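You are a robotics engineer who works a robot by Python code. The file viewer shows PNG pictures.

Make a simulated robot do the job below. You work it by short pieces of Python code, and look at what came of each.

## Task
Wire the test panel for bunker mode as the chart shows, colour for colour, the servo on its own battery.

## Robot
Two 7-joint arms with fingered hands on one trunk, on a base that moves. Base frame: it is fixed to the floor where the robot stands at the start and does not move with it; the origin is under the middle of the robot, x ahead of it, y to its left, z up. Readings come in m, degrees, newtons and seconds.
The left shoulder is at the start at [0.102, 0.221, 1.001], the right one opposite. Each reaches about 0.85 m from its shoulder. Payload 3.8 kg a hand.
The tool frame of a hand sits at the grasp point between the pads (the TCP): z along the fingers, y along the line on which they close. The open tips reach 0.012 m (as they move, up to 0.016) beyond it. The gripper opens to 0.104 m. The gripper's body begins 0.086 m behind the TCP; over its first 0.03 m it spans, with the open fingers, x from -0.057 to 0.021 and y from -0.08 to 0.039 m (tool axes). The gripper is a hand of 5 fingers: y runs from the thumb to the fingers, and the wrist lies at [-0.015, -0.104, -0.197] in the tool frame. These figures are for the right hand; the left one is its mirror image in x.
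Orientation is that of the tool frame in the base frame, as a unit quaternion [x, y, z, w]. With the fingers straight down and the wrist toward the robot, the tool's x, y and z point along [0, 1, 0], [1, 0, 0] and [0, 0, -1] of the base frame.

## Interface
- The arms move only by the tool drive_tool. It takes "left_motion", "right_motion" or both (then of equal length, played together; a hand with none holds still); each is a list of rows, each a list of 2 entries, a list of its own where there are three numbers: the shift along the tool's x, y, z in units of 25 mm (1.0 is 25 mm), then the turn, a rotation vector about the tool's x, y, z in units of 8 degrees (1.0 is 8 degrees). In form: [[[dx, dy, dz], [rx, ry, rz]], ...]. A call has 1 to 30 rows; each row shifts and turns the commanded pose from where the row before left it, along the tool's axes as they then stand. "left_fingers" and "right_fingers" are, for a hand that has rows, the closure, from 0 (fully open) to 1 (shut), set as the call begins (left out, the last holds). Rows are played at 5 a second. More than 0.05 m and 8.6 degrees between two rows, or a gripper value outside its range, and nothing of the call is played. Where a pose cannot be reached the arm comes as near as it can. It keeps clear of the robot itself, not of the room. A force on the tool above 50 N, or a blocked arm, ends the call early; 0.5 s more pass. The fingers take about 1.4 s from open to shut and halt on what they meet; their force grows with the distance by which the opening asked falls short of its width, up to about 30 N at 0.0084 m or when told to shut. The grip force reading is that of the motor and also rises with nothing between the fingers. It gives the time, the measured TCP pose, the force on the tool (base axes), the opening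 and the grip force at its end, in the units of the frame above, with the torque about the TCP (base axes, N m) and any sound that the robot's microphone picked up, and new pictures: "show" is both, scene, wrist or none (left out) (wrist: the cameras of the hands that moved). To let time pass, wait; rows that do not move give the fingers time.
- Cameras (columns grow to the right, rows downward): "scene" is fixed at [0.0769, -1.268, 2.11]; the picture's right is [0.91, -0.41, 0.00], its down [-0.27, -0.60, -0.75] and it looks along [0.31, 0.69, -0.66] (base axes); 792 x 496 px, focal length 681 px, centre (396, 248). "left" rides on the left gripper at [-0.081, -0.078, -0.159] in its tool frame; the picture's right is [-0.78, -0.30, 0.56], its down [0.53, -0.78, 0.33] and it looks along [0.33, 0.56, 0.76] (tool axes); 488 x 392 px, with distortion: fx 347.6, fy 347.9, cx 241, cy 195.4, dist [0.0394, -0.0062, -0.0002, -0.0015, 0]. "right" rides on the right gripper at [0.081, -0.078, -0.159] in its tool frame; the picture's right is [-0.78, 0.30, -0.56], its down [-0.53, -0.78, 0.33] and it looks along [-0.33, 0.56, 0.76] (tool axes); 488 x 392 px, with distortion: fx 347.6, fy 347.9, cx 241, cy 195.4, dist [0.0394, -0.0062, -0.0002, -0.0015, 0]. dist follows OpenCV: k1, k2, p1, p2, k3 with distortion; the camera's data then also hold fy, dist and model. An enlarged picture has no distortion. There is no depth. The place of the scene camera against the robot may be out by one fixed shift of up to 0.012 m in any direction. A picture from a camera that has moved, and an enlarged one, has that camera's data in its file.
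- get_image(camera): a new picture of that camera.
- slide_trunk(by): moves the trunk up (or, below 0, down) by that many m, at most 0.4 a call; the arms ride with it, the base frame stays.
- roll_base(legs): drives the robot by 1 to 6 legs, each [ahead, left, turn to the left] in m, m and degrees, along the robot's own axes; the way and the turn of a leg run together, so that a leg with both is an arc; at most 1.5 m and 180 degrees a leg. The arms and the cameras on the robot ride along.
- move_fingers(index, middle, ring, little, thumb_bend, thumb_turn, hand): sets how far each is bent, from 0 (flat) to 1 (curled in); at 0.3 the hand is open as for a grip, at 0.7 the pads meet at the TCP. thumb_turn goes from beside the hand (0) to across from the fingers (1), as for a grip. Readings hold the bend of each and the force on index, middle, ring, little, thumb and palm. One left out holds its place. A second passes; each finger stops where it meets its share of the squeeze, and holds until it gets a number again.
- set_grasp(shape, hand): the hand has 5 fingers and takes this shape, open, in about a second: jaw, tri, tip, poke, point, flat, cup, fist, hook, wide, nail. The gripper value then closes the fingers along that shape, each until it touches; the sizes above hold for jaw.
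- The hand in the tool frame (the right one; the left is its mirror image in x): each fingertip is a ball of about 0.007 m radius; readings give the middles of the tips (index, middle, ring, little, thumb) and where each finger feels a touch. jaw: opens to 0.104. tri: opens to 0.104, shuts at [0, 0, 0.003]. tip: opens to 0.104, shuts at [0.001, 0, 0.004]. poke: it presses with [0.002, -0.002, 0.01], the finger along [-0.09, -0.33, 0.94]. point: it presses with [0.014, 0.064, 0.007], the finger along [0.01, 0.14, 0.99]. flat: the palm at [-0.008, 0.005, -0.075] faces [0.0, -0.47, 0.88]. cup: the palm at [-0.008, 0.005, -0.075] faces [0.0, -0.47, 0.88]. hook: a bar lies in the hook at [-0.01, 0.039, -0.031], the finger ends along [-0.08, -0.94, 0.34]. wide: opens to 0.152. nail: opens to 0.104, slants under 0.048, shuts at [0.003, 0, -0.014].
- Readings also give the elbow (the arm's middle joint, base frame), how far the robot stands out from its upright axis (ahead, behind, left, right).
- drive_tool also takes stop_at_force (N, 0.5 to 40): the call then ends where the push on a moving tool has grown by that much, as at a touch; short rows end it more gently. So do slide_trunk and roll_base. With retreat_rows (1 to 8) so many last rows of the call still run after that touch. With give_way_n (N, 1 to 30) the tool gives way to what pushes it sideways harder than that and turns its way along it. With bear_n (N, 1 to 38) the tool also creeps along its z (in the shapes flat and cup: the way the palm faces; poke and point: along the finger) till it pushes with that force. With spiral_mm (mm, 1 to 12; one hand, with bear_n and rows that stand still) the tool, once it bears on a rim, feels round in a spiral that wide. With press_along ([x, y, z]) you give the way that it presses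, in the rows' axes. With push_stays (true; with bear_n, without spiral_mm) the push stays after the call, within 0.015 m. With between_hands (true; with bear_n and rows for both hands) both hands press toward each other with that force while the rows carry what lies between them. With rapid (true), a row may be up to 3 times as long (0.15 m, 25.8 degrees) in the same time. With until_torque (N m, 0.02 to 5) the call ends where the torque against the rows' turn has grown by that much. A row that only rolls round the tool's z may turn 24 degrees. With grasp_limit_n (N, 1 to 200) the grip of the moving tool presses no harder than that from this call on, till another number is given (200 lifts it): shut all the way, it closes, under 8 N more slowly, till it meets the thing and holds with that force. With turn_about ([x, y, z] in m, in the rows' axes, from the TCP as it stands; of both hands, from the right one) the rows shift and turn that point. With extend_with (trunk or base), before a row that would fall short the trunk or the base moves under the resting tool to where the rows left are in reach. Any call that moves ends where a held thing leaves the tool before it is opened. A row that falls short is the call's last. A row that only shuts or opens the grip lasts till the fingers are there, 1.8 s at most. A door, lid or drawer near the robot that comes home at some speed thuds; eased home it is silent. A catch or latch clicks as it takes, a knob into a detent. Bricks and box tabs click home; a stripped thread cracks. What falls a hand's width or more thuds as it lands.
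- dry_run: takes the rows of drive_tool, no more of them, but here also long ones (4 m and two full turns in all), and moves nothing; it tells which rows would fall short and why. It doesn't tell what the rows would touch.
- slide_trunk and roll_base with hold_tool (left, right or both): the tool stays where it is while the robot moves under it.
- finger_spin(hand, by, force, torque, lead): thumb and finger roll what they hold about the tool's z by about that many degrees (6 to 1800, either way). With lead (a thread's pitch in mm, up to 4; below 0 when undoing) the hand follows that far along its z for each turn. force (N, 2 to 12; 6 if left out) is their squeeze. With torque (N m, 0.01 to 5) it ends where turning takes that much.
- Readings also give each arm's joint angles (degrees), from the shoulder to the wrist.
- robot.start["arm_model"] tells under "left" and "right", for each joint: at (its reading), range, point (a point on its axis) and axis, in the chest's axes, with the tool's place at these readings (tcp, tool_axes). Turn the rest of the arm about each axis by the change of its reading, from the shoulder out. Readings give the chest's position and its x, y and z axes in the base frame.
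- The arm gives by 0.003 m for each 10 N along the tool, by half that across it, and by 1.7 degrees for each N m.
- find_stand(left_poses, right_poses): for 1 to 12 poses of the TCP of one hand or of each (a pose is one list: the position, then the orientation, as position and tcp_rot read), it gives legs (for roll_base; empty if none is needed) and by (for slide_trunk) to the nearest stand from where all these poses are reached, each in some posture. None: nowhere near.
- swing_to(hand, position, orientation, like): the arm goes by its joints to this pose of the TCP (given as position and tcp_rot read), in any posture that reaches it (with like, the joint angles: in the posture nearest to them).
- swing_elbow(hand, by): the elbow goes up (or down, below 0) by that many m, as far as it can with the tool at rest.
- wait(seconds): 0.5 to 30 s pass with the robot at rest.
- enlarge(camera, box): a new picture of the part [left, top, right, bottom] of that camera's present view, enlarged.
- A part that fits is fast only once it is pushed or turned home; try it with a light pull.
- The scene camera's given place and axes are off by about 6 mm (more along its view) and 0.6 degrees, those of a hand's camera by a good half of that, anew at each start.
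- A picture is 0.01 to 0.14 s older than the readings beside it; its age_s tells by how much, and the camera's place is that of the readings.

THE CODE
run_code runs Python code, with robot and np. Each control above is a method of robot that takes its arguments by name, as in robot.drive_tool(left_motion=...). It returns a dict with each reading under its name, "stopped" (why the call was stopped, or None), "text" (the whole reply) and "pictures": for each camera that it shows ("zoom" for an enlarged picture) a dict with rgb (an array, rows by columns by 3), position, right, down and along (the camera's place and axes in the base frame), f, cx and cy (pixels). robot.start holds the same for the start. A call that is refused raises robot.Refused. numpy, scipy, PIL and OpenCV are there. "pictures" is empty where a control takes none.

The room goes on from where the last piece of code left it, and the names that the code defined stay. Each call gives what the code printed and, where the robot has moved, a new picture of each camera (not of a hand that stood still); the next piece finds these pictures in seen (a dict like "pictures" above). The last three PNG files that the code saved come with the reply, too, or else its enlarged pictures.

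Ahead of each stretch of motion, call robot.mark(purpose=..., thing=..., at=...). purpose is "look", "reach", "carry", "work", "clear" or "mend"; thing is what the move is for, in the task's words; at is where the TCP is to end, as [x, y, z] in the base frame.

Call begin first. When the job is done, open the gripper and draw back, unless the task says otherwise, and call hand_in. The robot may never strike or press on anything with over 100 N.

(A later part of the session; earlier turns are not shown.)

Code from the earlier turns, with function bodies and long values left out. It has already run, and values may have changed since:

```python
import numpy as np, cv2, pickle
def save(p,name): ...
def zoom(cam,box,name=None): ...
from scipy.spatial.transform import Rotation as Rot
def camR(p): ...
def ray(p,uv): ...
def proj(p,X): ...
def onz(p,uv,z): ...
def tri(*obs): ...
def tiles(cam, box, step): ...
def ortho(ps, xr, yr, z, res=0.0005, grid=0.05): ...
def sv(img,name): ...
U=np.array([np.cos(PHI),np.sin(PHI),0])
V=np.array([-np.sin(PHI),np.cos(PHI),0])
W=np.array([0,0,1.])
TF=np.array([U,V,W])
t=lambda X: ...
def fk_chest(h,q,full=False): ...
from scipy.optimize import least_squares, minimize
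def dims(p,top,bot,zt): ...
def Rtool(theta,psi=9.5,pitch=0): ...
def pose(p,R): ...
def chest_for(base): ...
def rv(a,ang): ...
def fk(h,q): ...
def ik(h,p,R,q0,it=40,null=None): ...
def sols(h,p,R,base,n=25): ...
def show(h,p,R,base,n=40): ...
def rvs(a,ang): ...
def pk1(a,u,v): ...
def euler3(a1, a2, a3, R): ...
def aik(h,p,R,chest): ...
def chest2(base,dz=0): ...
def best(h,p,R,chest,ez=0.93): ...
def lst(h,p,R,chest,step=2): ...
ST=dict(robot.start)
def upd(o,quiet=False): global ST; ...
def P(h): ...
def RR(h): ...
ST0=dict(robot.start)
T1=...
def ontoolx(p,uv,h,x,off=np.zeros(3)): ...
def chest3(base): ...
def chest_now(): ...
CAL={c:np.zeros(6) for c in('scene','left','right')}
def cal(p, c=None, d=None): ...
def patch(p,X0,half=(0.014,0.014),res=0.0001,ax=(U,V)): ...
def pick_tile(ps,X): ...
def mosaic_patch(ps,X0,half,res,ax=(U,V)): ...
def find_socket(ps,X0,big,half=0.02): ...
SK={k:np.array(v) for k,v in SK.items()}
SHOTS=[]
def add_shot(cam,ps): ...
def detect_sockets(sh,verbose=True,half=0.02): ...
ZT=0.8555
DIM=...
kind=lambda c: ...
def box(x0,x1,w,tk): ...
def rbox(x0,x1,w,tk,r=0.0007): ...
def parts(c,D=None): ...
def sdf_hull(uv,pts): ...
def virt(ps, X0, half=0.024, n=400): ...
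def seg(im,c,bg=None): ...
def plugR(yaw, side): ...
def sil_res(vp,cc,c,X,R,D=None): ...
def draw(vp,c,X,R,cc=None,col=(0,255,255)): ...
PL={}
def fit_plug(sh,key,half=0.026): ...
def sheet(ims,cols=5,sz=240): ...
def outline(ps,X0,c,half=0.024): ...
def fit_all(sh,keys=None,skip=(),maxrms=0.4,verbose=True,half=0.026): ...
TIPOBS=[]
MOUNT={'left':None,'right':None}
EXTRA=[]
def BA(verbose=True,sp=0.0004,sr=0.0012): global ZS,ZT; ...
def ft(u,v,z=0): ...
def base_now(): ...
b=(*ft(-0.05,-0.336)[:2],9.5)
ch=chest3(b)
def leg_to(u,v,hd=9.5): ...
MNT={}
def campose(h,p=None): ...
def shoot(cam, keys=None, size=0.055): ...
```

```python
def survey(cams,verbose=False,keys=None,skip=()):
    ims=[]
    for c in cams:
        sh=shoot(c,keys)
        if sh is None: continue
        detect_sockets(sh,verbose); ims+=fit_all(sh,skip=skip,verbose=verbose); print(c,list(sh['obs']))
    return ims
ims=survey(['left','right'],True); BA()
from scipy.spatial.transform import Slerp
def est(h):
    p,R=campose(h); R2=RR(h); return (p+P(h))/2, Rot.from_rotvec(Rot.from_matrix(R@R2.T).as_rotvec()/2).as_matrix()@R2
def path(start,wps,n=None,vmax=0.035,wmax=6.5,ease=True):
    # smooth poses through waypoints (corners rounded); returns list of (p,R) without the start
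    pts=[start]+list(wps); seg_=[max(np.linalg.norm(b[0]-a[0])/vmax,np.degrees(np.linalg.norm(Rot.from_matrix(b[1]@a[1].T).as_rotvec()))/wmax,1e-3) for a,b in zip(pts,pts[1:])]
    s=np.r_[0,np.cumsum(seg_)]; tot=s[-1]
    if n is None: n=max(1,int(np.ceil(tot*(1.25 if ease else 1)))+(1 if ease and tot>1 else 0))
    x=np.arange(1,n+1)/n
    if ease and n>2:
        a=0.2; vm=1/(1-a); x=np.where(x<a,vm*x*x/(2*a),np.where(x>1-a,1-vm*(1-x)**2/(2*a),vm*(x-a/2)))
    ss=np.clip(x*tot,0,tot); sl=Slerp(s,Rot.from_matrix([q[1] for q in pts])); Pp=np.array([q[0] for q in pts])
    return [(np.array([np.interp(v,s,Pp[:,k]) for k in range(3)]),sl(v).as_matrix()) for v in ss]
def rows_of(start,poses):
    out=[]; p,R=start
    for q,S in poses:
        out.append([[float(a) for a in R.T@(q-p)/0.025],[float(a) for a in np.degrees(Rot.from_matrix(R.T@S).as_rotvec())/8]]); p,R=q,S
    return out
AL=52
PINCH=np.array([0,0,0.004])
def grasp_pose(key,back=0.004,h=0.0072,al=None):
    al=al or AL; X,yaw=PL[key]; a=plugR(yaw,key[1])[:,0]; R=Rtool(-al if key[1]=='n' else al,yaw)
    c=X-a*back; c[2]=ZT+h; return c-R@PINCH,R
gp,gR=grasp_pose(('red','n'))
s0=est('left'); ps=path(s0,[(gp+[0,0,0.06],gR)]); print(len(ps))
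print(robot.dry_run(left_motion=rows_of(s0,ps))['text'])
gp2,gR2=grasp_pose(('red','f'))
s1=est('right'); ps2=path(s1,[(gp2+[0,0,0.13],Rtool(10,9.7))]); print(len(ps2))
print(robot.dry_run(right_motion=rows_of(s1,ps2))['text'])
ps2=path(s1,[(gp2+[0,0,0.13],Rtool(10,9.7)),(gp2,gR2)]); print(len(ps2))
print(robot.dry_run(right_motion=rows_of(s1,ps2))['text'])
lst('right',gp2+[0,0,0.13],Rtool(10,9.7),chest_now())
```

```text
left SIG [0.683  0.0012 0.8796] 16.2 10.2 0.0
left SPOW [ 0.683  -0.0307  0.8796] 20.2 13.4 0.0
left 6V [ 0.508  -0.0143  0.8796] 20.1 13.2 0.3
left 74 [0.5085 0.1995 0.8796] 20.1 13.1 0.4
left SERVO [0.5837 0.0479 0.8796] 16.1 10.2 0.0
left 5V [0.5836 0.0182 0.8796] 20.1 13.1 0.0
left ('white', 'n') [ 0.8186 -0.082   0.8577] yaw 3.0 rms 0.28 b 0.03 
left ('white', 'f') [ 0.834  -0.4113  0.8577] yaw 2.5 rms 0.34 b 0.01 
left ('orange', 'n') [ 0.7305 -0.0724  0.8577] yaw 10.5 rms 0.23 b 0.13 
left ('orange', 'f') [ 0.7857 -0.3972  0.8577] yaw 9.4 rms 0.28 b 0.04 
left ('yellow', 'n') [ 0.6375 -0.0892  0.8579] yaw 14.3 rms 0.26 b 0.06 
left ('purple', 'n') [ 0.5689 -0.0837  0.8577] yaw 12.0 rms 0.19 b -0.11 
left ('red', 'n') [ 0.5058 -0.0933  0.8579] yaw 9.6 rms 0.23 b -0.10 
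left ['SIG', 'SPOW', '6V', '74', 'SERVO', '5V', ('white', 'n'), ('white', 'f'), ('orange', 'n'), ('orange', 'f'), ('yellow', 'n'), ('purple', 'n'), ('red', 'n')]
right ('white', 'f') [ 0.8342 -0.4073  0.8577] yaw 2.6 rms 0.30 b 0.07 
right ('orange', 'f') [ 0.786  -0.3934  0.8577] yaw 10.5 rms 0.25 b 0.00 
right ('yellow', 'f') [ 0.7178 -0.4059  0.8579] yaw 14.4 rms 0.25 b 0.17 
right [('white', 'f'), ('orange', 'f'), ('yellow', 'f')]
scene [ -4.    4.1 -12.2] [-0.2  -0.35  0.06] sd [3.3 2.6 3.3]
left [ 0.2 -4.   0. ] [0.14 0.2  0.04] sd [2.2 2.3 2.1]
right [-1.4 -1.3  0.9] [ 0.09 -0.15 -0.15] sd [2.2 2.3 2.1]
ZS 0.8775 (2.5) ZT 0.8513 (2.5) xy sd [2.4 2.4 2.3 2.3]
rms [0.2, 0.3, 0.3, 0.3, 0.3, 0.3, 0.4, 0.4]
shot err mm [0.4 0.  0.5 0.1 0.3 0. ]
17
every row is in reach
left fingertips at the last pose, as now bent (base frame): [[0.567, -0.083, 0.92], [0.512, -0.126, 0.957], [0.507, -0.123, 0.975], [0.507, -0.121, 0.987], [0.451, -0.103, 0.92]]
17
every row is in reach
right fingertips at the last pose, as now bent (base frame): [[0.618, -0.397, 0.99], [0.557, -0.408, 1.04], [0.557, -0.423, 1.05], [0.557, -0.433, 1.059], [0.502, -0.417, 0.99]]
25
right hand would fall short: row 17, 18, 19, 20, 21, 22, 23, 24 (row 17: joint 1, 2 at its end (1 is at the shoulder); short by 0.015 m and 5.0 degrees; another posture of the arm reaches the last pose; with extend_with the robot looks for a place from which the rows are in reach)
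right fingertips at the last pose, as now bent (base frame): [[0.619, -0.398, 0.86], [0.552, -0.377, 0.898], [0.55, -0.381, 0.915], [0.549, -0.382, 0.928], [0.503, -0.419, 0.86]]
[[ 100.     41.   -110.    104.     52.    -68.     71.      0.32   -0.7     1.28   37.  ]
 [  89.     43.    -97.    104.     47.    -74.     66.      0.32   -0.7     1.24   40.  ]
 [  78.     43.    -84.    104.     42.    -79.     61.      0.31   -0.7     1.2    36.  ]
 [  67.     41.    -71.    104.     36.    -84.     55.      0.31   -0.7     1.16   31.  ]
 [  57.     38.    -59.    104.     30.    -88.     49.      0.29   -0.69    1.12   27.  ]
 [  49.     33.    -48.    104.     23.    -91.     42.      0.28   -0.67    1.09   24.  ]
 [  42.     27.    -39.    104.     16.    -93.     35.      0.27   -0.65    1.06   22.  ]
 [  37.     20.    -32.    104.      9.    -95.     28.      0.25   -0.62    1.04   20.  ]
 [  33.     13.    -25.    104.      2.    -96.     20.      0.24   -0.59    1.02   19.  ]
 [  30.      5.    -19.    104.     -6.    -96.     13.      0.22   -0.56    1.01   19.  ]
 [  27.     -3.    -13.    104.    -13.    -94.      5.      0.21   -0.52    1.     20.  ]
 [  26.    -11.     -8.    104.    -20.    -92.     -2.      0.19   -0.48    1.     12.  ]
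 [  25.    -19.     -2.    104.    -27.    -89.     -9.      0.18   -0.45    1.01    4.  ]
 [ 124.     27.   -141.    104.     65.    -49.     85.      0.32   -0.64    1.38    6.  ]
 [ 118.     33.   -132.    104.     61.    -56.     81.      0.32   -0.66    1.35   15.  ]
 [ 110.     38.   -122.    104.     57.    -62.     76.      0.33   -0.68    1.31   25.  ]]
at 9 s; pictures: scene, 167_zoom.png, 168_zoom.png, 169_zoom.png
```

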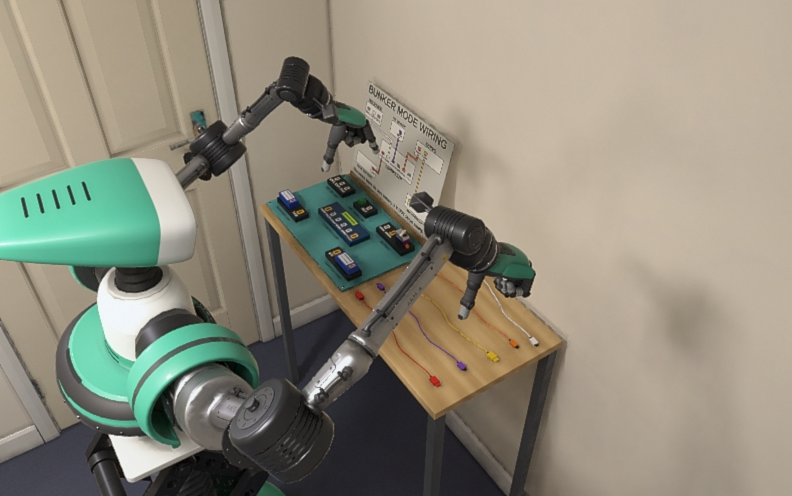

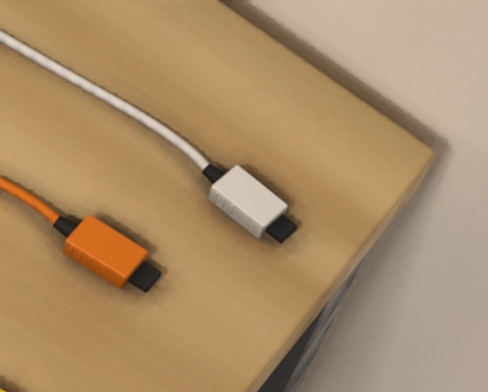

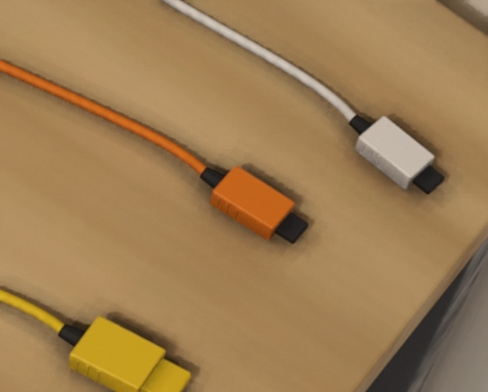

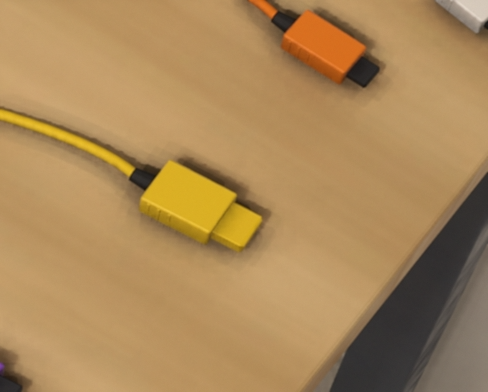

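```python
def swing_check(h,q1):
    pc,Rc=chest_now(); q0=np.array(ST[h+'_joint angles'])
    for s in np.linspace(0,1,11):
        p,R,pts,_=fk(h,q0+(np.array(q1)-q0)*s); print('%.1f'%s,'tcp',t(pc+Rc@p).round(2),'wrist',t(pc+Rc@pts[5]).round(2),'elbow',t(pc+Rc@pts[3]).round(2),'z',(TF@Rc@R[:,2]).round(1))
swing_check('right',[67,41,-71,104,36,-84,55]); print(t(P('left')))
swing_check('right',[42,27,-39,104,16,-93,35])
```

```text
0.0 tcp [ 0.41 -0.73  1.35] wrist [ 0.3  -0.74  1.55] elbow [ 0.01 -0.81  1.42] z [-0.  0. -1.]
0.1 tcp [ 0.4  -0.8   1.31] wrist [ 0.3  -0.8   1.51] elbow [-0.01 -0.83  1.38] z [-0.  0. -1.]
0.2 tcp [ 0.39 -0.84  1.25] wrist [ 0.29 -0.84  1.45] elbow [-0.02 -0.85  1.34] z [-0.1  0.1 -1. ]
0.3 tcp [ 0.38 -0.86  1.18] wrist [ 0.3  -0.86  1.39] elbow [-0.01 -0.86  1.3 ] z [-0.1  0.1 -1. ]
0.4 tcp [ 0.39 -0.85  1.12] wrist [ 0.32 -0.86  1.33] elbow [-0.   -0.86  1.26] z [-0.2  0.2 -1. ]
0.5 tcp [ 0.4  -0.82  1.06] wrist [ 0.34 -0.83  1.28] elbow [ 0.02 -0.85  1.22] z [-0.2  0.2 -1. ]
0.6 tcp [ 0.42 -0.77  1.02] wrist [ 0.37 -0.78  1.24] elbow [ 0.05 -0.84  1.19] z [-0.2  0.2 -1. ]
0.7 tcp [ 0.44 -0.71  0.99] wrist [ 0.39 -0.71  1.21] elbow [ 0.08 -0.82  1.17] z [-0.2  0.1 -1. ]
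0.8 tcp [ 0.46 -0.64  0.98] wrist [ 0.4  -0.63  1.19] elbow [ 0.12 -0.8   1.16] z [-0.2  0.  -1. ]
0.9 tcp [ 0.48 -0.57  0.98] wrist [ 0.4  -0.55  1.19] elbow [ 0.15 -0.77  1.15] z [-0.1 -0.1 -1. ]
1.0 tcp [ 0.49 -0.49  0.99] wrist [ 0.38 -0.47  1.19] elbow [ 0.19 -0.74  1.16] z [-0.  -0.2 -1. ]
[ 0.4347 -0.2522  1.3452]
0.0 tcp [ 0.41 -0.73  1.35] wrist [ 0.3  -0.74  1.55] elbow [ 0.01 -0.81  1.42] z [-0.  0. -1.]
0.1 tcp [ 0.4 -0.8  1.3] wrist [ 0.3 -0.8  1.5] elbow [-0.   -0.83  1.38] z [-0.  0. -1.]
0.2 tcp [ 0.39 -0.85  1.24] wrist [ 0.3  -0.84  1.45] elbow [-0.01 -0.85  1.33] z [-0.1  0.  -1. ]
0.3 tcp [ 0.38 -0.87  1.17] wrist [ 0.31 -0.86  1.38] elbow [-0.01 -0.86  1.28] z [-0.1  0.1 -1. ]
0.4 tcp [ 0.39 -0.86  1.11] wrist [ 0.32 -0.86  1.32] elbow [ 0.   -0.86  1.23] z [-0.2  0.1 -1. ]
0.5 tcp [ 0.4  -0.84  1.05] wrist [ 0.34 -0.83  1.27] elbow [ 0.02 -0.85  1.19] z [-0.2  0.1 -1. ]
0.6 tcp [ 0.41 -0.8   1.  ] wrist [ 0.36 -0.79  1.22] elbow [ 0.04 -0.83  1.15] z [-0.2  0.  -1. ]
0.7 tcp [ 0.43 -0.74  0.97] wrist [ 0.38 -0.72  1.19] elbow [ 0.07 -0.8   1.11] z [-0.2 -0.  -1. ]
0.8 tcp [ 0.46 -0.66  0.96] wrist [ 0.39 -0.65  1.17] elbow [ 0.1  -0.77  1.09] z [-0.2 -0.1 -1. ]
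0.9 tcp [ 0.48 -0.58  0.96] wrist [ 0.4  -0.56  1.17] elbow [ 0.13 -0.73  1.07] z [-0.1 -0.1 -1. ]
1.0 tcp [ 0.49 -0.5   0.99] wrist [ 0.38 -0.48  1.19] elbow [ 0.16 -0.68  1.06] z [ 0.  -0.2 -1. ]
at 9 s; pictures: none, as the robot has not moved
```

```python
def brief(o,hs=('left','right')):
    print('t',o.get('clock'),'stopped',o.get('stopped'))
    for h in hs:
        print(' ',h,'p',o[h+'_position'],'F',o[h+'_ft_force'],'T',o[h+'_ft_torque'],'w',o[h+'_gripper_width'],'gf',o[h+'_finger_force'],'ff',o[h+'_finger forces'])
        print('     q',o[h+'_joint angles'],'elbow(t)',t(o[h+'_elbow']).round(2),'tips',o[h+'_fingertips'][0],o[h+'_fingertips'][4])
    known=set(ST0)|{'text'}
    ex={k:v for k,v in o.items() if k not in known}
    if ex: print('  extra',ex)
    for l in o['text'].split('\n'):
        if l.split(':')[0] not in o: print('  |',l)
def Q(R): return [float(x) for x in Rot.from_matrix(R).as_quat()]
def L3(p): return [round(float(x),4) for x in p]
gp2,gR2=grasp_pose(('red','f'))
robot.mark(purpose='reach',thing='red lead, far plug',at=L3(gp2))
o=upd(robot.swing_to(hand='right',position=L3(gp2+[0,0,0.13]),orientation=Q(Rtool(10,9.7)),like=[67,41,-71,104,36,-84,55]),True); brief(o,['right'])
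gp,gR=grasp_pose(('red','n'))
robot.mark(purpose='reach',thing='red lead, near plug',at=L3(gp))
s0=est('left'); ps=path(s0,[(gp+[0,0,0.06],gR)])
o=upd(robot.drive_tool(left_motion=rows_of(s0,ps),left_fingers=0.68),True); brief(o,['left'])
for h,g in(('left',(gp+[0,0,0.06],gR)),('right',(gp2+[0,0,0.13],Rtool(10,9.7)))):
    p,R=campose(h); print(h,'cam-based',(p-g[0])*1e3,np.degrees(Rot.from_matrix(R@g[1].T).as_rotvec()),'reading',(P(h)-g[0])*1e3,np.degrees(Rot.from_matrix(RR(h)@g[1].T).as_rotvec()))
ims=survey(['left','right'],True); sv(sheet(ims,5,240),'fits'); BA()
```

```text
t 11.8 stopped None
  right p [0.5619, -0.4079, 0.9905] F [0.9, 0.4, -0.8] T [0.0, -0.04, -0.02] w 0.1039 gf 0.0 ff [0.0, 0.1, 0.0, 0.0, 0.0, 0.0]
     q [64.2, 41.0, -67.6, 104.6, 34.5, -84.5, 53.3] elbow(t) [ 0.18 -0.74  1.15] tips [-0.0005, 0.0584, 0.0022] [0.0003, -0.0596, 0.0033]
t 15.5 stopped None
  left p [0.5099, -0.0949, 0.92] F [0.7, 0.4, 0.3] T [0.02, -0.01, -0.01] w 0.032 gf 0.0 ff [0.0, 0.0, 0.0, 0.0, 0.0, 0.0]
     q [81.5, 18.6, -109.7, 83.9, 28.8, -98.4, 58.7] elbow(t) [ 0.25 -0.06  1.19] tips [0.0002, 0.0236, 0.0035] [-0.0002, -0.0253, 0.003]
  extra {"left joints allow a turn about the tool's z of": [120.0, -70.0]}
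left cam-based [ 0.114  -0.3719 -0.6934] [ 0.0209  0.158  -0.0538] reading [-0.2627  1.0661 -0.9692] [ 0.0908  0.2489 -0.008 ]
right cam-based [0.3378 0.0191 0.1712] [0.0066 0.1388 0.1387] reading [-0.1178  0.875   0.5308] [-0.0372  0.2802  0.0457]
left SIG [0.6877 0.003  0.8775] 16.6 10.6 0.0
left SPOW [ 0.6878 -0.0284  0.8775] 20.4 13.4 0.0
left CPOW [0.5881 0.1671 0.8775] 20.5 14.8 0.0
left RADIO [0.5878 0.1378 0.8775] 16.4 11.0 -1.5
left SENSOR [0.5877 0.1084 0.8775] 16.2 11.0 0.5
left SERVO [0.5881 0.0489 0.8775] 16.3 10.6 0.0
left 5V [0.588  0.0194 0.8775] 20.2 13.4 0.0
left ('orange', 'n') [ 0.7335 -0.0709  0.8553] yaw 9.1 rms 0.51 b -0.05 BAD
left ('yellow', 'n') [ 0.6407 -0.088   0.8556] yaw 14.3 rms 0.53 b -0.16 BAD
left ('purple', 'n') [ 0.5725 -0.0816  0.8553] yaw 9.3 rms 0.54 b -0.32 BAD
left ('red', 'n') [ 0.5096 -0.0923  0.8556] yaw 8.4 rms 0.44 b -0.20 BAD
left ['SIG', 'SPOW', 'CPOW', 'RADIO', 'SENSOR', 'SERVO', '5V']
right ('white', 'f') [ 0.8374 -0.4086  0.8553] yaw 1.8 rms 0.44 b 0.00 BAD
right ('orange', 'f') [ 0.7886 -0.3942  0.8553] yaw 9.3 rms 0.21 b -0.01 
right ('yellow', 'f') [ 0.72   -0.4062  0.8556] yaw 13.6 rms 0.20 b 0.04 
right ('purple', 'f') [ 0.6398 -0.4034  0.8553] yaw 11.9 rms 0.50 b -0.03 BAD
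right ('red', 'f') [ 0.5622 -0.4153  0.8556] yaw 9.6 rms 0.18 b 0.00 
right [('orange', 'f'), ('yellow', 'f'), ('red', 'f')]
scene [ -4.4   5.1 -11.5] [-0.21 -0.39  0.06] sd [2.8 1.8 2.9]
left [ 1.1 -3.5  1.2] [0.08 0.25 0.01] sd [1.1 1.6 1.4]
right [-2.  -1.9  1.8] [ 0.13 -0.17 -0.15] sd [1.4 1.8 1.4]
ZS 0.8763 (0.8) ZT 0.8501 (0.9) xy sd [2.2 0.9 2.1 0.8]
rms [0.2, 0.3, 0.3, 0.4, 0.3, 0.3, 0.4, 0.4, 0.8, 0.1]
shot err mm [0.4 0.1 0.6 0.1 0.4 0.  0.2 0.1]
at 16 s; pictures: scene, right, left, fits.png
```

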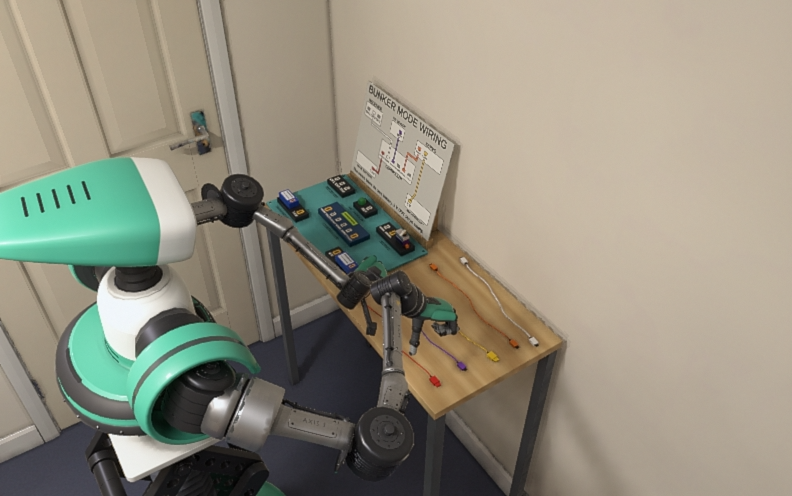

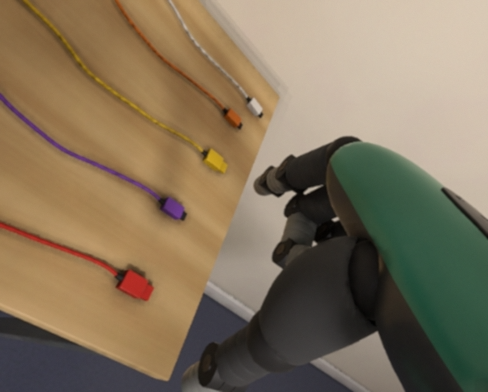

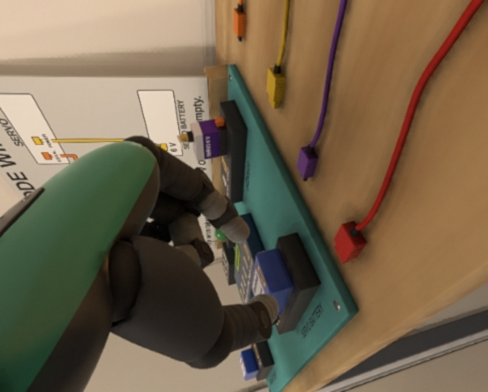

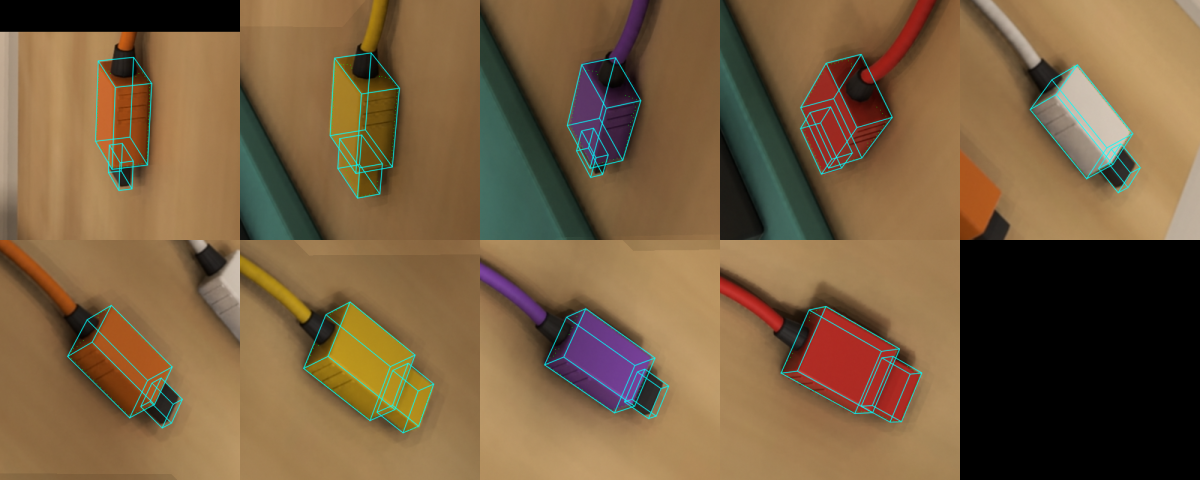

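```python
def fit_plug(sh,key,half=0.026):
    c,side=key; X0,yaw=PL[key]; ps=[cal(p) for p in sh['ps']]
    if pick_tile(ps,X0) is None: return None
    vp,cc=outline(ps,X0,c,half)
    if cc is None or len(cc)<30: return None
    x0=onz(vp,cc.mean(0),X0[2])
    f=lambda x: sil_res(vp,cc,c,np.array([x[0],x[1],X0[2]])*[1e-3,1e-3,1],plugR(x[2],side))-x[3]
    g=lambda x:np.r_[f(x),x[3]*10]
    r=least_squares(g,[x0[0]*1e3,x0[1]*1e3,yaw,0],loss='soft_l1',f_scale=0.2)
    r=least_squares(g,r.x,loss='cauchy',f_scale=0.25)
    X=np.array([r.x[0]*1e-3,r.x[1]*1e-3,X0[2]]); rms=np.percentile(np.abs(f(r.x)),78)
    cp=camR(ps[0])@(X-ps[0]['position'])
    return dict(X=X,yaw=r.x[2],rms=rms,b=r.x[3],n=cp[:2]/cp[2],im=draw(vp,c,X,plugR(r.x[2],side),cc))
for sh in SHOTS[-2:]: fit_all(sh)
BA()
gp,gR=grasp_pose(('red','n')); print(PL['red','n'],gp)
def est(h):
    p,R=campose(h); R2=RR(h); return 0.7*p+0.3*P(h), Rot.from_rotvec(Rot.from_matrix(R@R2.T).as_rotvec()*0.7).as_matrix()@R2
def drive(L=None,R=None,quiet=False,**kw):
    a={}
    if L is not None: a['left_motion']=L
    if R is not None: a['right_motion']=R
    o=upd(robot.drive_tool(**a,**kw),True)
    if not quiet: brief(o,[h for h,m in(('left',L),('right',R)) if m is not None])
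    return o
def shift_rows(R,d,n): return [[[float(a) for a in R.T@np.array(d)/n/0.025],[0,0,0]]]*n
STILL=[[0,0,0],[0,0,0]]
s0=est('left'); ps=path(s0,[(gp+[0,0,0.003],gR)],vmax=0.018)
o=drive(L=rows_of(s0,ps)); print((est('left')[0]-gp)*1e3)
o=drive(L=shift_rows(gR,[0,0,-0.006],10),stop_at_force=1.5); print((est('left')[0]-gp)*1e3,(campose('left')[0]-gp)*1e3)
zoom('left',[170,200,330,330],'a')
```

```text
left ('orange', 'n') [ 0.7348 -0.0691  0.8541] yaw 9.3 rms 0.08 b -0.01 
left ('yellow', 'n') [ 0.6416 -0.0862  0.8543] yaw 14.7 rms 0.38 b -0.07 
left ('purple', 'n') [ 0.5732 -0.0804  0.8541] yaw 12.3 rms 0.18 b -0.14 
left ('red', 'n') [ 0.5098 -0.0906  0.8543] yaw 8.6 rms 0.29 b -0.14 
right ('white', 'f') [ 0.8385 -0.4084  0.8541] yaw 2.2 rms 0.17 b 0.07 
right ('orange', 'f') [ 0.7897 -0.3941  0.8541] yaw 9.3 rms 0.10 b -0.00 
right ('yellow', 'f') [ 0.7209 -0.4061  0.8543] yaw 13.8 rms 0.11 b 0.08 
right ('purple', 'f') [ 0.6406 -0.4032  0.8541] yaw 12.0 rms 0.33 b 0.01 
right ('red', 'f') [ 0.5629 -0.4151  0.8543] yaw 9.6 rms 0.18 b 0.02 
scene [ -4.3   5.8 -11.2] [-0.22 -0.38  0.03] sd [2.8 1.8 2.9]
left [ 1.2 -3.3  1.8] [ 0.09  0.24 -0.01] sd [1.1 1.6 1.4]
right [-2.8 -2.1  2.4] [ 0.16 -0.15 -0.17] sd [1.4 1.8 1.4]
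ZS 0.8757 (0.8) ZT 0.8491 (0.8) xy sd [2.2 0.8 2.1 0.8]
rms [0.3, 0.3, 0.3, 0.3, 0.4, 0.3, 0.5, 0.4, 0.7, 0.2]
shot err mm [0.5 0.1 0.6 0.1 0.4 0.  0.3 0.1]
[array([ 0.5098, -0.0883,  0.8534]), 9.61907854583056] [ 0.511  -0.0953  0.8588]
t 17.2 stopped None
  left p [0.5112, -0.0956, 0.8619] F [-0.3, 0.8, -0.9] T [0.01, 0.0, 0.0] w 0.032 gf 0.0 ff [0.0, 0.0, 0.0, 0.0, 0.0, 0.1]
     q [75.8, 14.7, -112.6, 75.1, 26.4, -93.2, 61.8] elbow(t) [ 0.24 -0.08  1.16] tips [0.0002, 0.0236, 0.0035] [-0.0002, -0.0253, 0.003]
  extra {"left joints allow a turn about the tool's z of": [110.0, -60.0]}
[0.295  0.2812 3.1181]
t 18.9 stopped stopped in row 6 (left hand): the force on the tool changed by as much as was asked; the commanded pose now lies on the row's line, as far along as the tool got
  left p [0.5097, -0.0947, 0.86] F [-0.1, -0.2, 0.9] T [0.01, -0.05, 0.02] w 0.0321 gf 0.1 ff [1.1, 0.1, 0.0, 0.1, 0.4, 0.0]
     q [75.5, 14.6, -112.6, 74.8, 26.1, -93.1, 61.9] elbow(t) [ 0.24 -0.08  1.16] tips [0.0002, 0.0236, 0.0035] [-0.0002, -0.0253, 0.003]
  extra {'left_touch': [[-0.0028, 0.0265, 0.0133], None, None, None, None], "left joints allow a turn about the tool's z of": [110.0, -50.0], 'stopped in row 6 (left hand)': "the force on the tool changed by as much as was asked; the commanded pose now lies on the row's line, as far along as the tool got"}
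[-1.5564  1.0043  0.0998] [-1.6814  1.158  -0.3862]
at 19 s; pictures: scene, left, a.png
```

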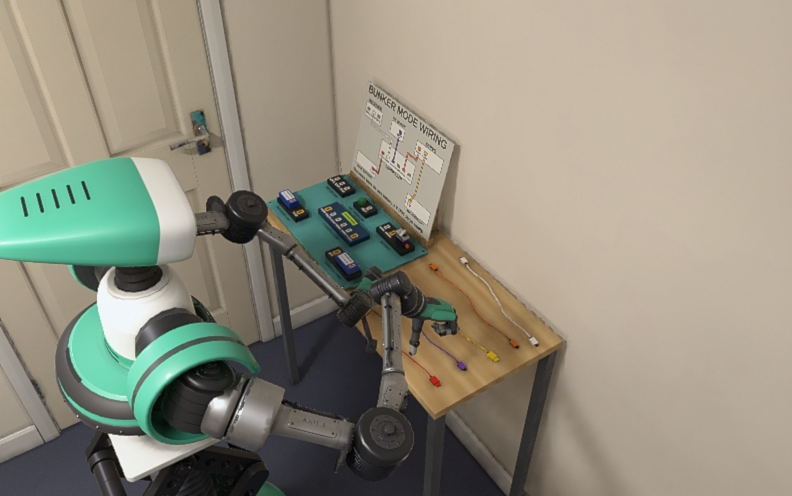

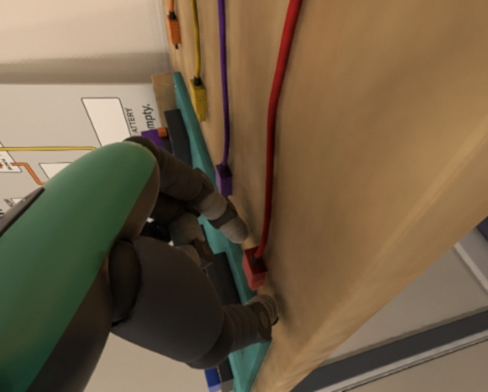

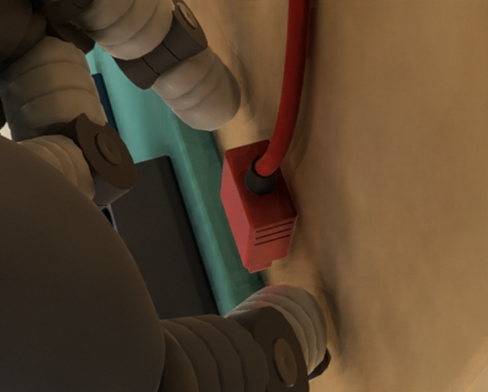

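```python
def over(cam,X,half=0.03,n=700,hands=('left',),plugs=(),extra=()):
    base=robot.get_image(camera=cam)['pictures'][cam]; base['cam']=cam; pc=cal(base); h,w=base['rgb'].shape[:2]
    c=camR(pc)@(X-pc['position']); u,v=proj(pc,X)[0]
    bh=int(min(h,max(2.3*half*base['f']/c[2],h/6))); bw=int(bh*w/h); x0=int(np.clip(u-bw/2,0,w-bw)); y0=int(np.clip(v-bh/2,0,h-bh))
    z=robot.enlarge(camera=cam,box=[x0,y0,x0+bw,y0+bh])['pictures']['zoom']; z['cam']=cam
    vp=virt([cal(z)],X,half,n); vp['z']=z; raw=vp['rgb'].copy()
    for c_,Xp,Rp in plugs: vp['rgb']=draw(vp,c_,Xp,Rp)
    for hd in hands:
        p,R=campose(hd,base) if hd==cam else est(hd)
        for i in (0,4):
            T=p+R@np.array(ST[hd+'_fingertips'][i]); uv=proj(vp,T)[0]; r=0.007*vp['f']/np.linalg.norm(T-vp['position'])
            cv2.circle(vp['rgb'],tuple(int(a) for a in uv),int(r),(255,255,0),1); cv2.drawMarker(vp['rgb'],tuple(int(a) for a in uv),(255,255,0),0,7)
    for E in extra: cv2.drawMarker(vp['rgb'],tuple(int(a) for a in proj(vp,E)[0]),(0,255,0),0,9)
    im=vp['rgb']; vp['rgb']=raw; return im,vp
key=('red','n')
im,vp=over('left',PL[key][0],0.033,plugs=[('red',PL[key][0],plugR(PL[key][1],'n'))])
sv(np.hstack([np.clip(im*1.5,0,255).astype(np.uint8),np.clip(vp['rgb']*1.8,0,255).astype(np.uint8)]),'a')
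```

```text
at 19 s; pictures: a.png
```

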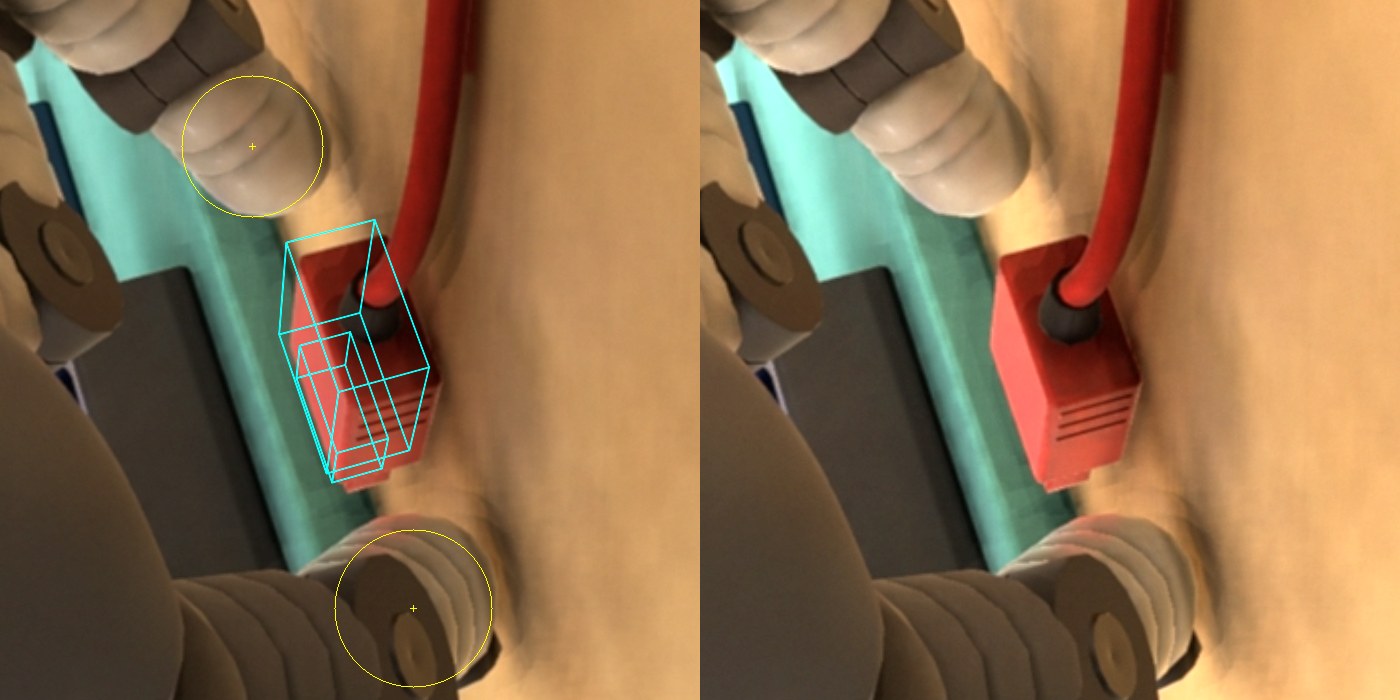

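```python
dn=[float(a) for a in gR.T@np.array([0,0,-1.])]
o=drive(L=[STILL]*7,left_fingers=1.0,bear_n=3,press_along=dn,grasp_limit_n=20)
print((est('left')[0]-gp)*1e3)
im,vp=over('left',PL[key][0],0.028,plugs=[('red',PL[key][0],plugR(PL[key][1],'n'))])
sv(np.hstack([np.clip(im*1.5,0,255).astype(np.uint8),np.clip(vp['rgb']*1.8,0,255).astype(np.uint8)]),'a')
```

```text
t 21.7 stopped None
  left p [0.511, -0.0951, 0.8601] F [0.1, 0.1, 2.2] T [0.04, -0.01, -0.01] w 0.0091 gf 20.4 ff [21.3, 0.1, 0.0, 0.0, 18.5, 0.0]
     q [75.4, 14.5, -112.6, 74.8, 26.0, -93.2, 61.9] elbow(t) [ 0.24 -0.08  1.16] tips [-0.0011, 0.0111, 0.0044] [0.0, -0.0136, 0.0024]
  extra {'left_mean force': [0.88, 0.43, 2.96], 'left_touch': [[-0.0015, 0.0077, 0.0053], None, None, None, [-0.0005, -0.0077, 0.0024]], 'right_mean force': [0.01, 0.14, 0.07], "left joints allow a turn about the tool's z of": [110.0, -50.0]}
[-1.3289 -0.2797  0.9459]
at 22 s; pictures: scene, left, a.png
```

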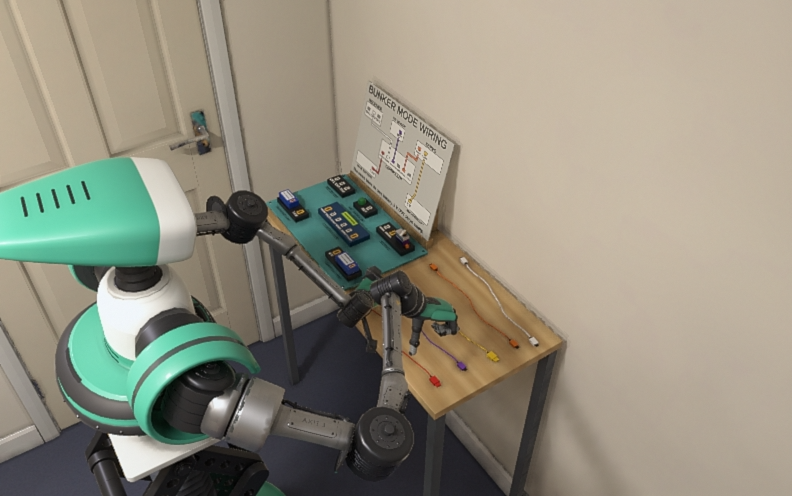

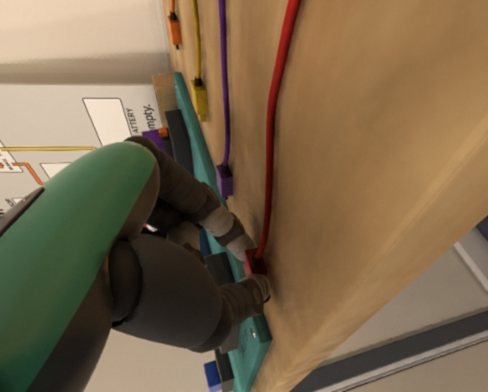

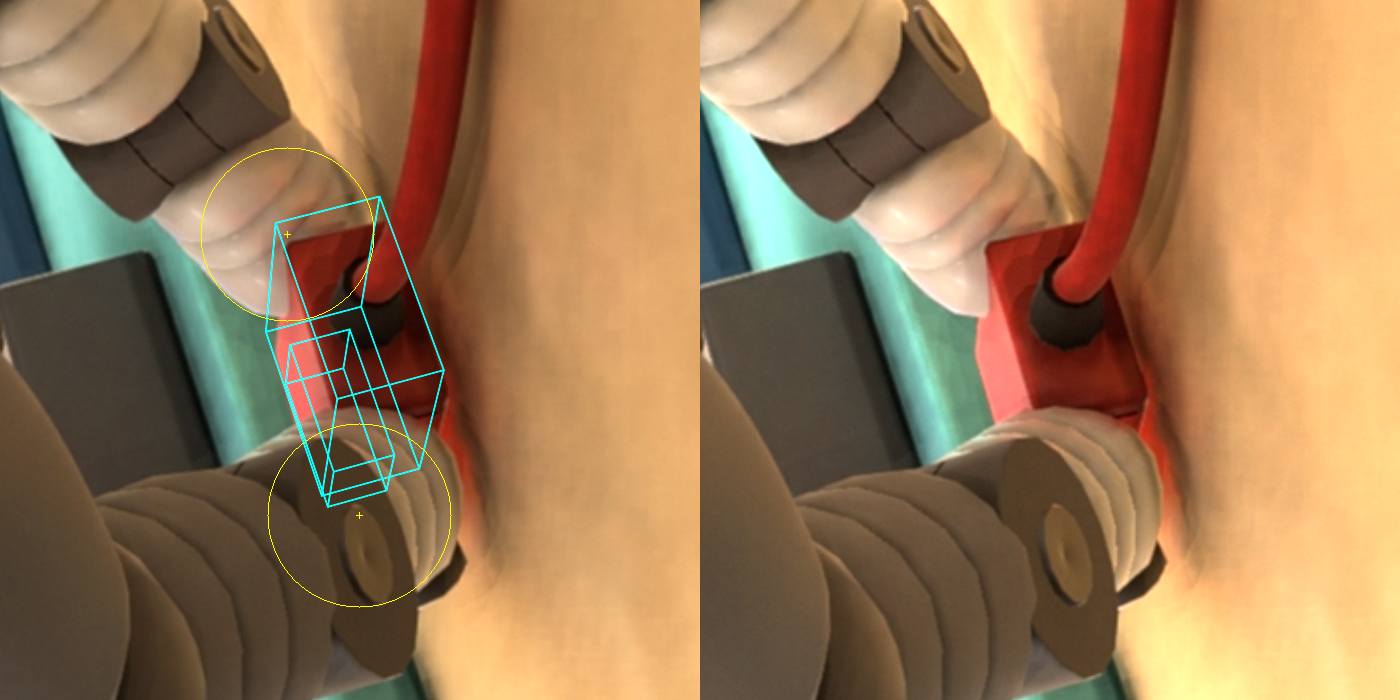

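```python
robot.mark(purpose='carry',thing='red lead, near plug',at=L3(SK['CPOW']+[0,0,0.018]))
HOLD={}
def set_hold(h,key,g):
    X,yaw=PL[key]; HOLD[h]=dict(c=key[0],p=g[1].T@(X-g[0]),R=g[1].T@plugR(yaw,key[1]))
set_hold('left',key,(gp+[0,0,0.0005],gR)); print(HOLD)
def held(h,pose=None):
    p,R=pose or est(h); return HOLD[h]['c'],p+R@HOLD[h]['p'],R@HOLD[h]['R']
def bright(im,g=1.5): return np.clip(im.astype(float)*g,0,255).astype(np.uint8)
o=drive(L=shift_rows(gR,[0,0,0.024],4))
hp=held('left',campose('left'))
im,vp=over('left',hp[1],0.028,plugs=[hp])
sv(np.hstack([bright(im),bright(vp['rgb'])]),'a')
```

```text
{'left': {'c': 'red', 'p': array([-0.0003,  0.    ,  0.0093]), 'R': array([[ 0.6157,  0.    ,  0.788 ],
       [-0.    , -1.    ,  0.    ],
       [ 0.788 , -0.    , -0.6157]])}}
t 22.9 stopped None
  left p [0.5111, -0.0945, 0.8833] F [-0.4, 0.0, 0.0] T [0.02, 0.03, 0.0] w 0.0116 gf 8.5 ff [9.0, 0.0, 0.1, 0.1, 9.0, 0.1]
     q [77.6, 16.4, -111.2, 78.6, 26.8, -95.2, 60.5] elbow(t) [ 0.25 -0.07  1.17] tips [-0.0011, 0.0111, 0.0044] [-0.0004, -0.0143, 0.002]
  extra {'left_touch': [[-0.0003, 0.007, 0.0043], None, None, None, [0.0, -0.0093, 0.0019]], "left joints allow a turn about the tool's z of": [110.0, -60.0]}
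at 23 s; pictures: scene, left, a.png
```

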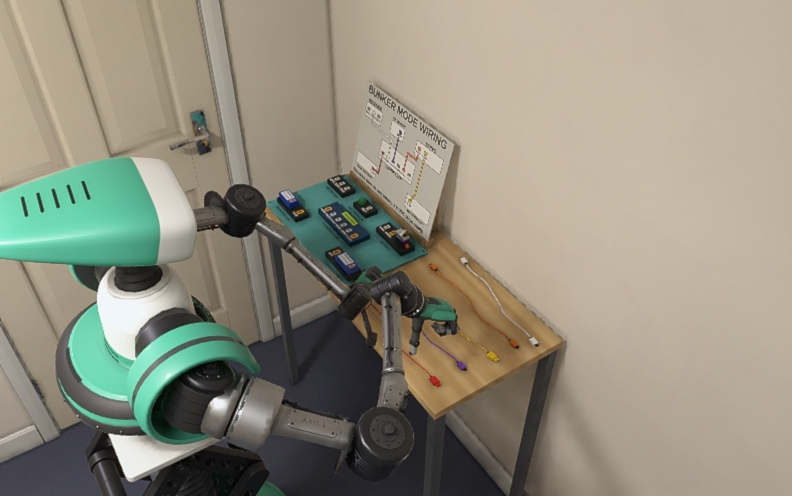

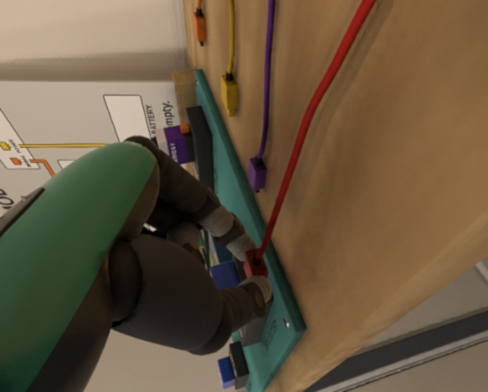

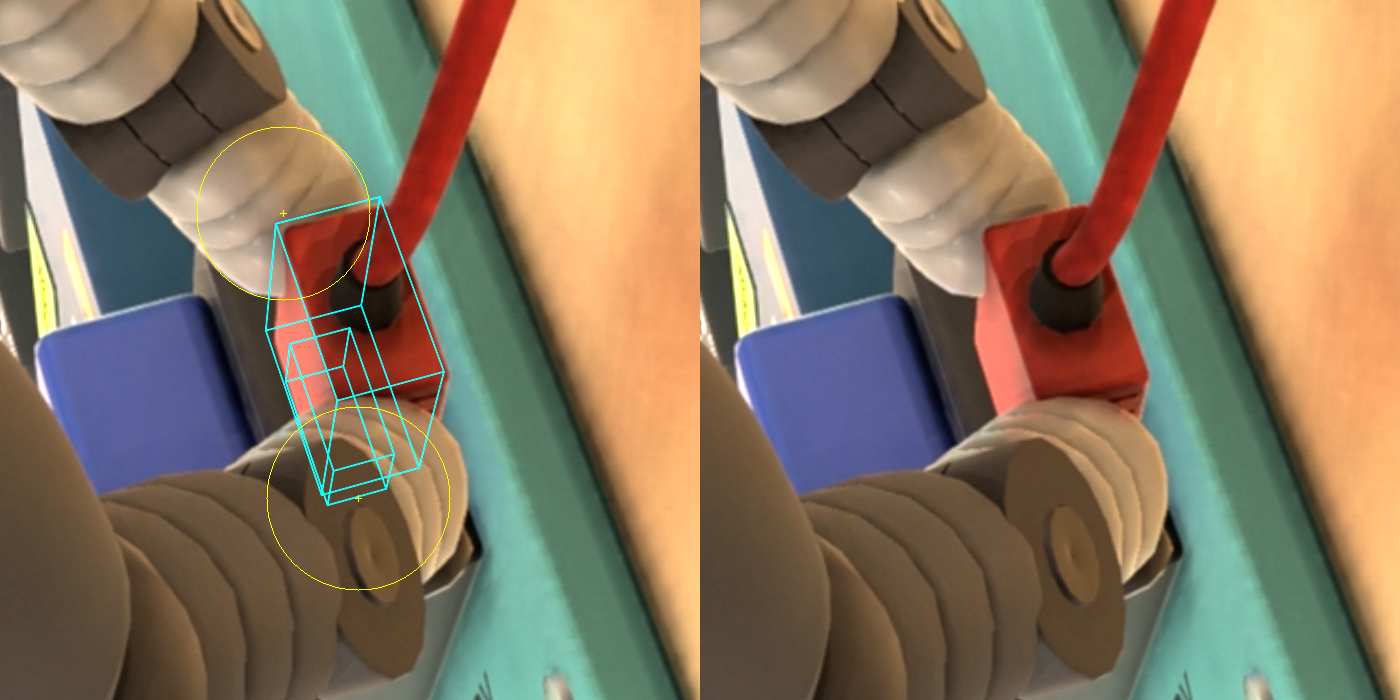

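```python
def capsule(a,b,r,n=4): return [(np.array(a)+(np.array(b)-np.array(a))*s,r) for s in np.linspace(0,1,n)]
def hand_spheres(h,open_=0.012):
    y=open_/2+0.007; S=[]
    S+=capsule((0,y,0.004),(0.002,0.03+0.3*y,-0.028),0.008)+capsule((0.002,0.03+0.3*y,-0.028),(0.01,0.03,-0.078),0.009)
    S+=capsule((0,-y,0.003),(0,-0.022-0.3*y,-0.048),0.009)+capsule((0,-0.022-0.3*y,-0.048),(0.003,-0.026,-0.089),0.015)
    for mcp,pip,dip,tip in (((-0.009,0.03,-0.075),(-0.009,0.032,-0.026),(-0.009,0.003,-0.027),(-0.009,-0.004,-0.047)),((-0.028,0.026,-0.076),(-0.027,0.027,-0.030),(-0.026,0,-0.034),(-0.025,-0.007,-0.055)),((-0.046,0.018,-0.078),(-0.043,0.018,-0.039),(-0.039,-0.005,-0.044),(-0.036,-0.0085,-0.062))):
        S+=capsule(mcp,pip,0.009)+capsule(pip,dip,0.008)+capsule(dip,tip,0.007,3)
    for x in (0.008,-0.015,-0.04): S+=capsule((x,0.02,-0.087),(x*0.6-0.006,-0.045,-0.12),0.016)
    S+=capsule((-0.015,-0.06,-0.138),(-0.015,-0.104,-0.197),0.043,3)+[(np.array((0.081,-0.082,-0.169)),0.027)]
    X=np.array([s[0] for s in S]); r=np.array([s[1] for s in S])
    if h=='left': X=X*[-1,1,1]
    return X,r
HS={h:hand_spheres(h) for h in('left','right')}
def hh(a,b):
    A=a[0]+HS['left'][0]@a[1].T; B=b[0]+HS['right'][0]@b[1].T
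    return (np.linalg.norm(A[:,None]-B[None],axis=2)-HS['left'][1][:,None]-HS['right'][1][None]).min()
def pad(start,ps,n,front=0):
    ps=[start]*front+list(ps); return ps+[ps[-1]]*(n-len(ps))
def ins_R(h):
    # tool orientation that puts the held plug nose-down, width along the sockets
    w=U if HOLD[h]['R'][1,1]>0 else -U
    Rp=np.array([-W,w,np.cross(-W,w)]).T; return Rp@HOLD[h]['R'].T
Rl=ins_R('left'); print(np.degrees(Rot.from_matrix(Rl@Rtool(38).T).as_rotvec()))
sL=est('left'); sR=est('right'); gp2,gR2=grasp_pose(('red','f'))
waitL=gp+[0,0,0.075]-V*0.06
pl=path(sL,[(waitL,Rl)],wmax=7); pr=path(sR,[(gp2+[0,0,0.045],gR2)])
print(len(pl),len(pr))
n=len(pl)+4; PLp=pad(sL,pl,n); PRp=pad(sR,pr,n,n-len(pr))
print([round(hh(a,b),3) for a,b in zip(PLp,PRp)], hh(PLp[-1],(gp2,gR2)))
print(robot.dry_run(left_motion=rows_of(sL,PLp),right_motion=rows_of(sR,PRp))['text'])
```

```text
[ 0.  0. -0.]
18 10
[np.float64(0.073), np.float64(0.068), np.float64(0.062), np.float64(0.058), np.float64(0.059), np.float64(0.066), np.float64(0.069), np.float64(0.06), np.float64(0.056), np.float64(0.057), np.float64(0.064), np.float64(0.074), np.float64(0.082), np.float64(0.085), np.float64(0.089), np.float64(0.094), np.float64(0.099), np.float64(0.102), np.float64(0.088), np.float64(0.076), np.float64(0.067), np.float64(0.066)] 0.06986492090019254
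every row is in reach
left fingertips at the last pose, as now bent (base frame): [[0.532, -0.156, 0.933], [0.511, -0.113, 0.977], [0.506, -0.097, 0.971], [0.502, -0.085, 0.968], [0.507, -0.159, 0.934]]
right fingertips at the last pose, as now bent (base frame): [[0.619, -0.399, 0.903], [0.552, -0.377, 0.94], [0.55, -0.381, 0.957], [0.549, -0.382, 0.97], [0.503, -0.419, 0.903]]
at 23 s; pictures: scene
```

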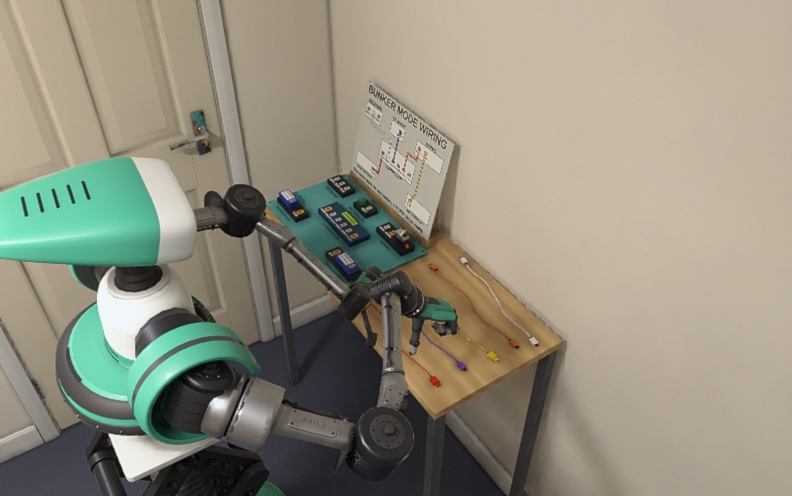

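```python
o=drive(L=rows_of(sL,PLp),R=rows_of(sR,PRp),right_fingers=0.70)
hp=held('left',campose('left'))
im,vp=over('left',hp[1],0.028,plugs=[hp]); im2,vp2=over('right',hp[1],0.03,plugs=[hp]); 
sv(np.hstack([bright(im,1.2),bright(vp['rgb'],1.2)]),'a')
im3,vp3=over('scene',hp[1],0.06,plugs=[hp]); sv(np.hstack([im3,vp3['rgb']]),'b')
sh=shoot('right',[k for k in PL if k[1]=='f']); ims=fit_all(sh); sv(sheet(ims),'fits')
```

```text
t 27.7 stopped None
  left p [0.5206, -0.1556, 0.9337] F [0.3, -0.7, -0.3] T [0.02, -0.02, 0.0] w 0.0096 gf 9.0 ff [9.1, 0.1, 0.0, 0.0, 9.0, 0.0]
     q [67.5, 55.5, -87.8, 99.2, 59.0, -23.9, 69.2] elbow(t) [0.14 0.1  1.18] tips [-0.0011, 0.0111, 0.0044] [-0.0006, -0.0149, 0.0031]
  right p [0.5624, -0.4064, 0.9039] F [-0.6, 0.5, 0.2] T [0.01, 0.02, -0.03] w 0.0312 gf 0.0 ff [0.0, 0.0, 0.0, 0.0, 0.0, 0.1]
     q [66.3, 17.5, -92.6, 79.9, 11.1, -101.0, 48.6] elbow(t) [ 0.23 -0.62  1.13] tips [0.0, 0.0225, 0.0042] [0.0, -0.0236, 0.0031]
  extra {'left_touch': [[-0.001, 0.0076, 0.0035], None, None, None, [-0.0006, -0.0081, 0.0032]], "left joints allow a turn about the tool's z of": [10.0, -150.0], "right joints allow a turn about the tool's z of": [60.0, -110.0]}
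right ('white', 'f') [ 0.9002 -0.4388  0.8531] yaw 10.5 rms 6.36 b 10.81 BAD
right ('orange', 'f') [ 0.7883 -0.3976  0.8531] yaw 7.4 rms 0.59 b -1.03 BAD
right ('yellow', 'f') [ 0.7214 -0.4074  0.8534] yaw 12.8 rms 0.34 b -0.17 
right ('purple', 'f') [ 0.6413 -0.4047  0.8531] yaw 11.5 rms 0.18 b -0.01 
right ('red', 'f') [ 0.5625 -0.416   0.8534] yaw 8.7 rms 0.33 b -0.09
at 28 s; pictures: scene, right, left, a.png, b.png, fits.png
```

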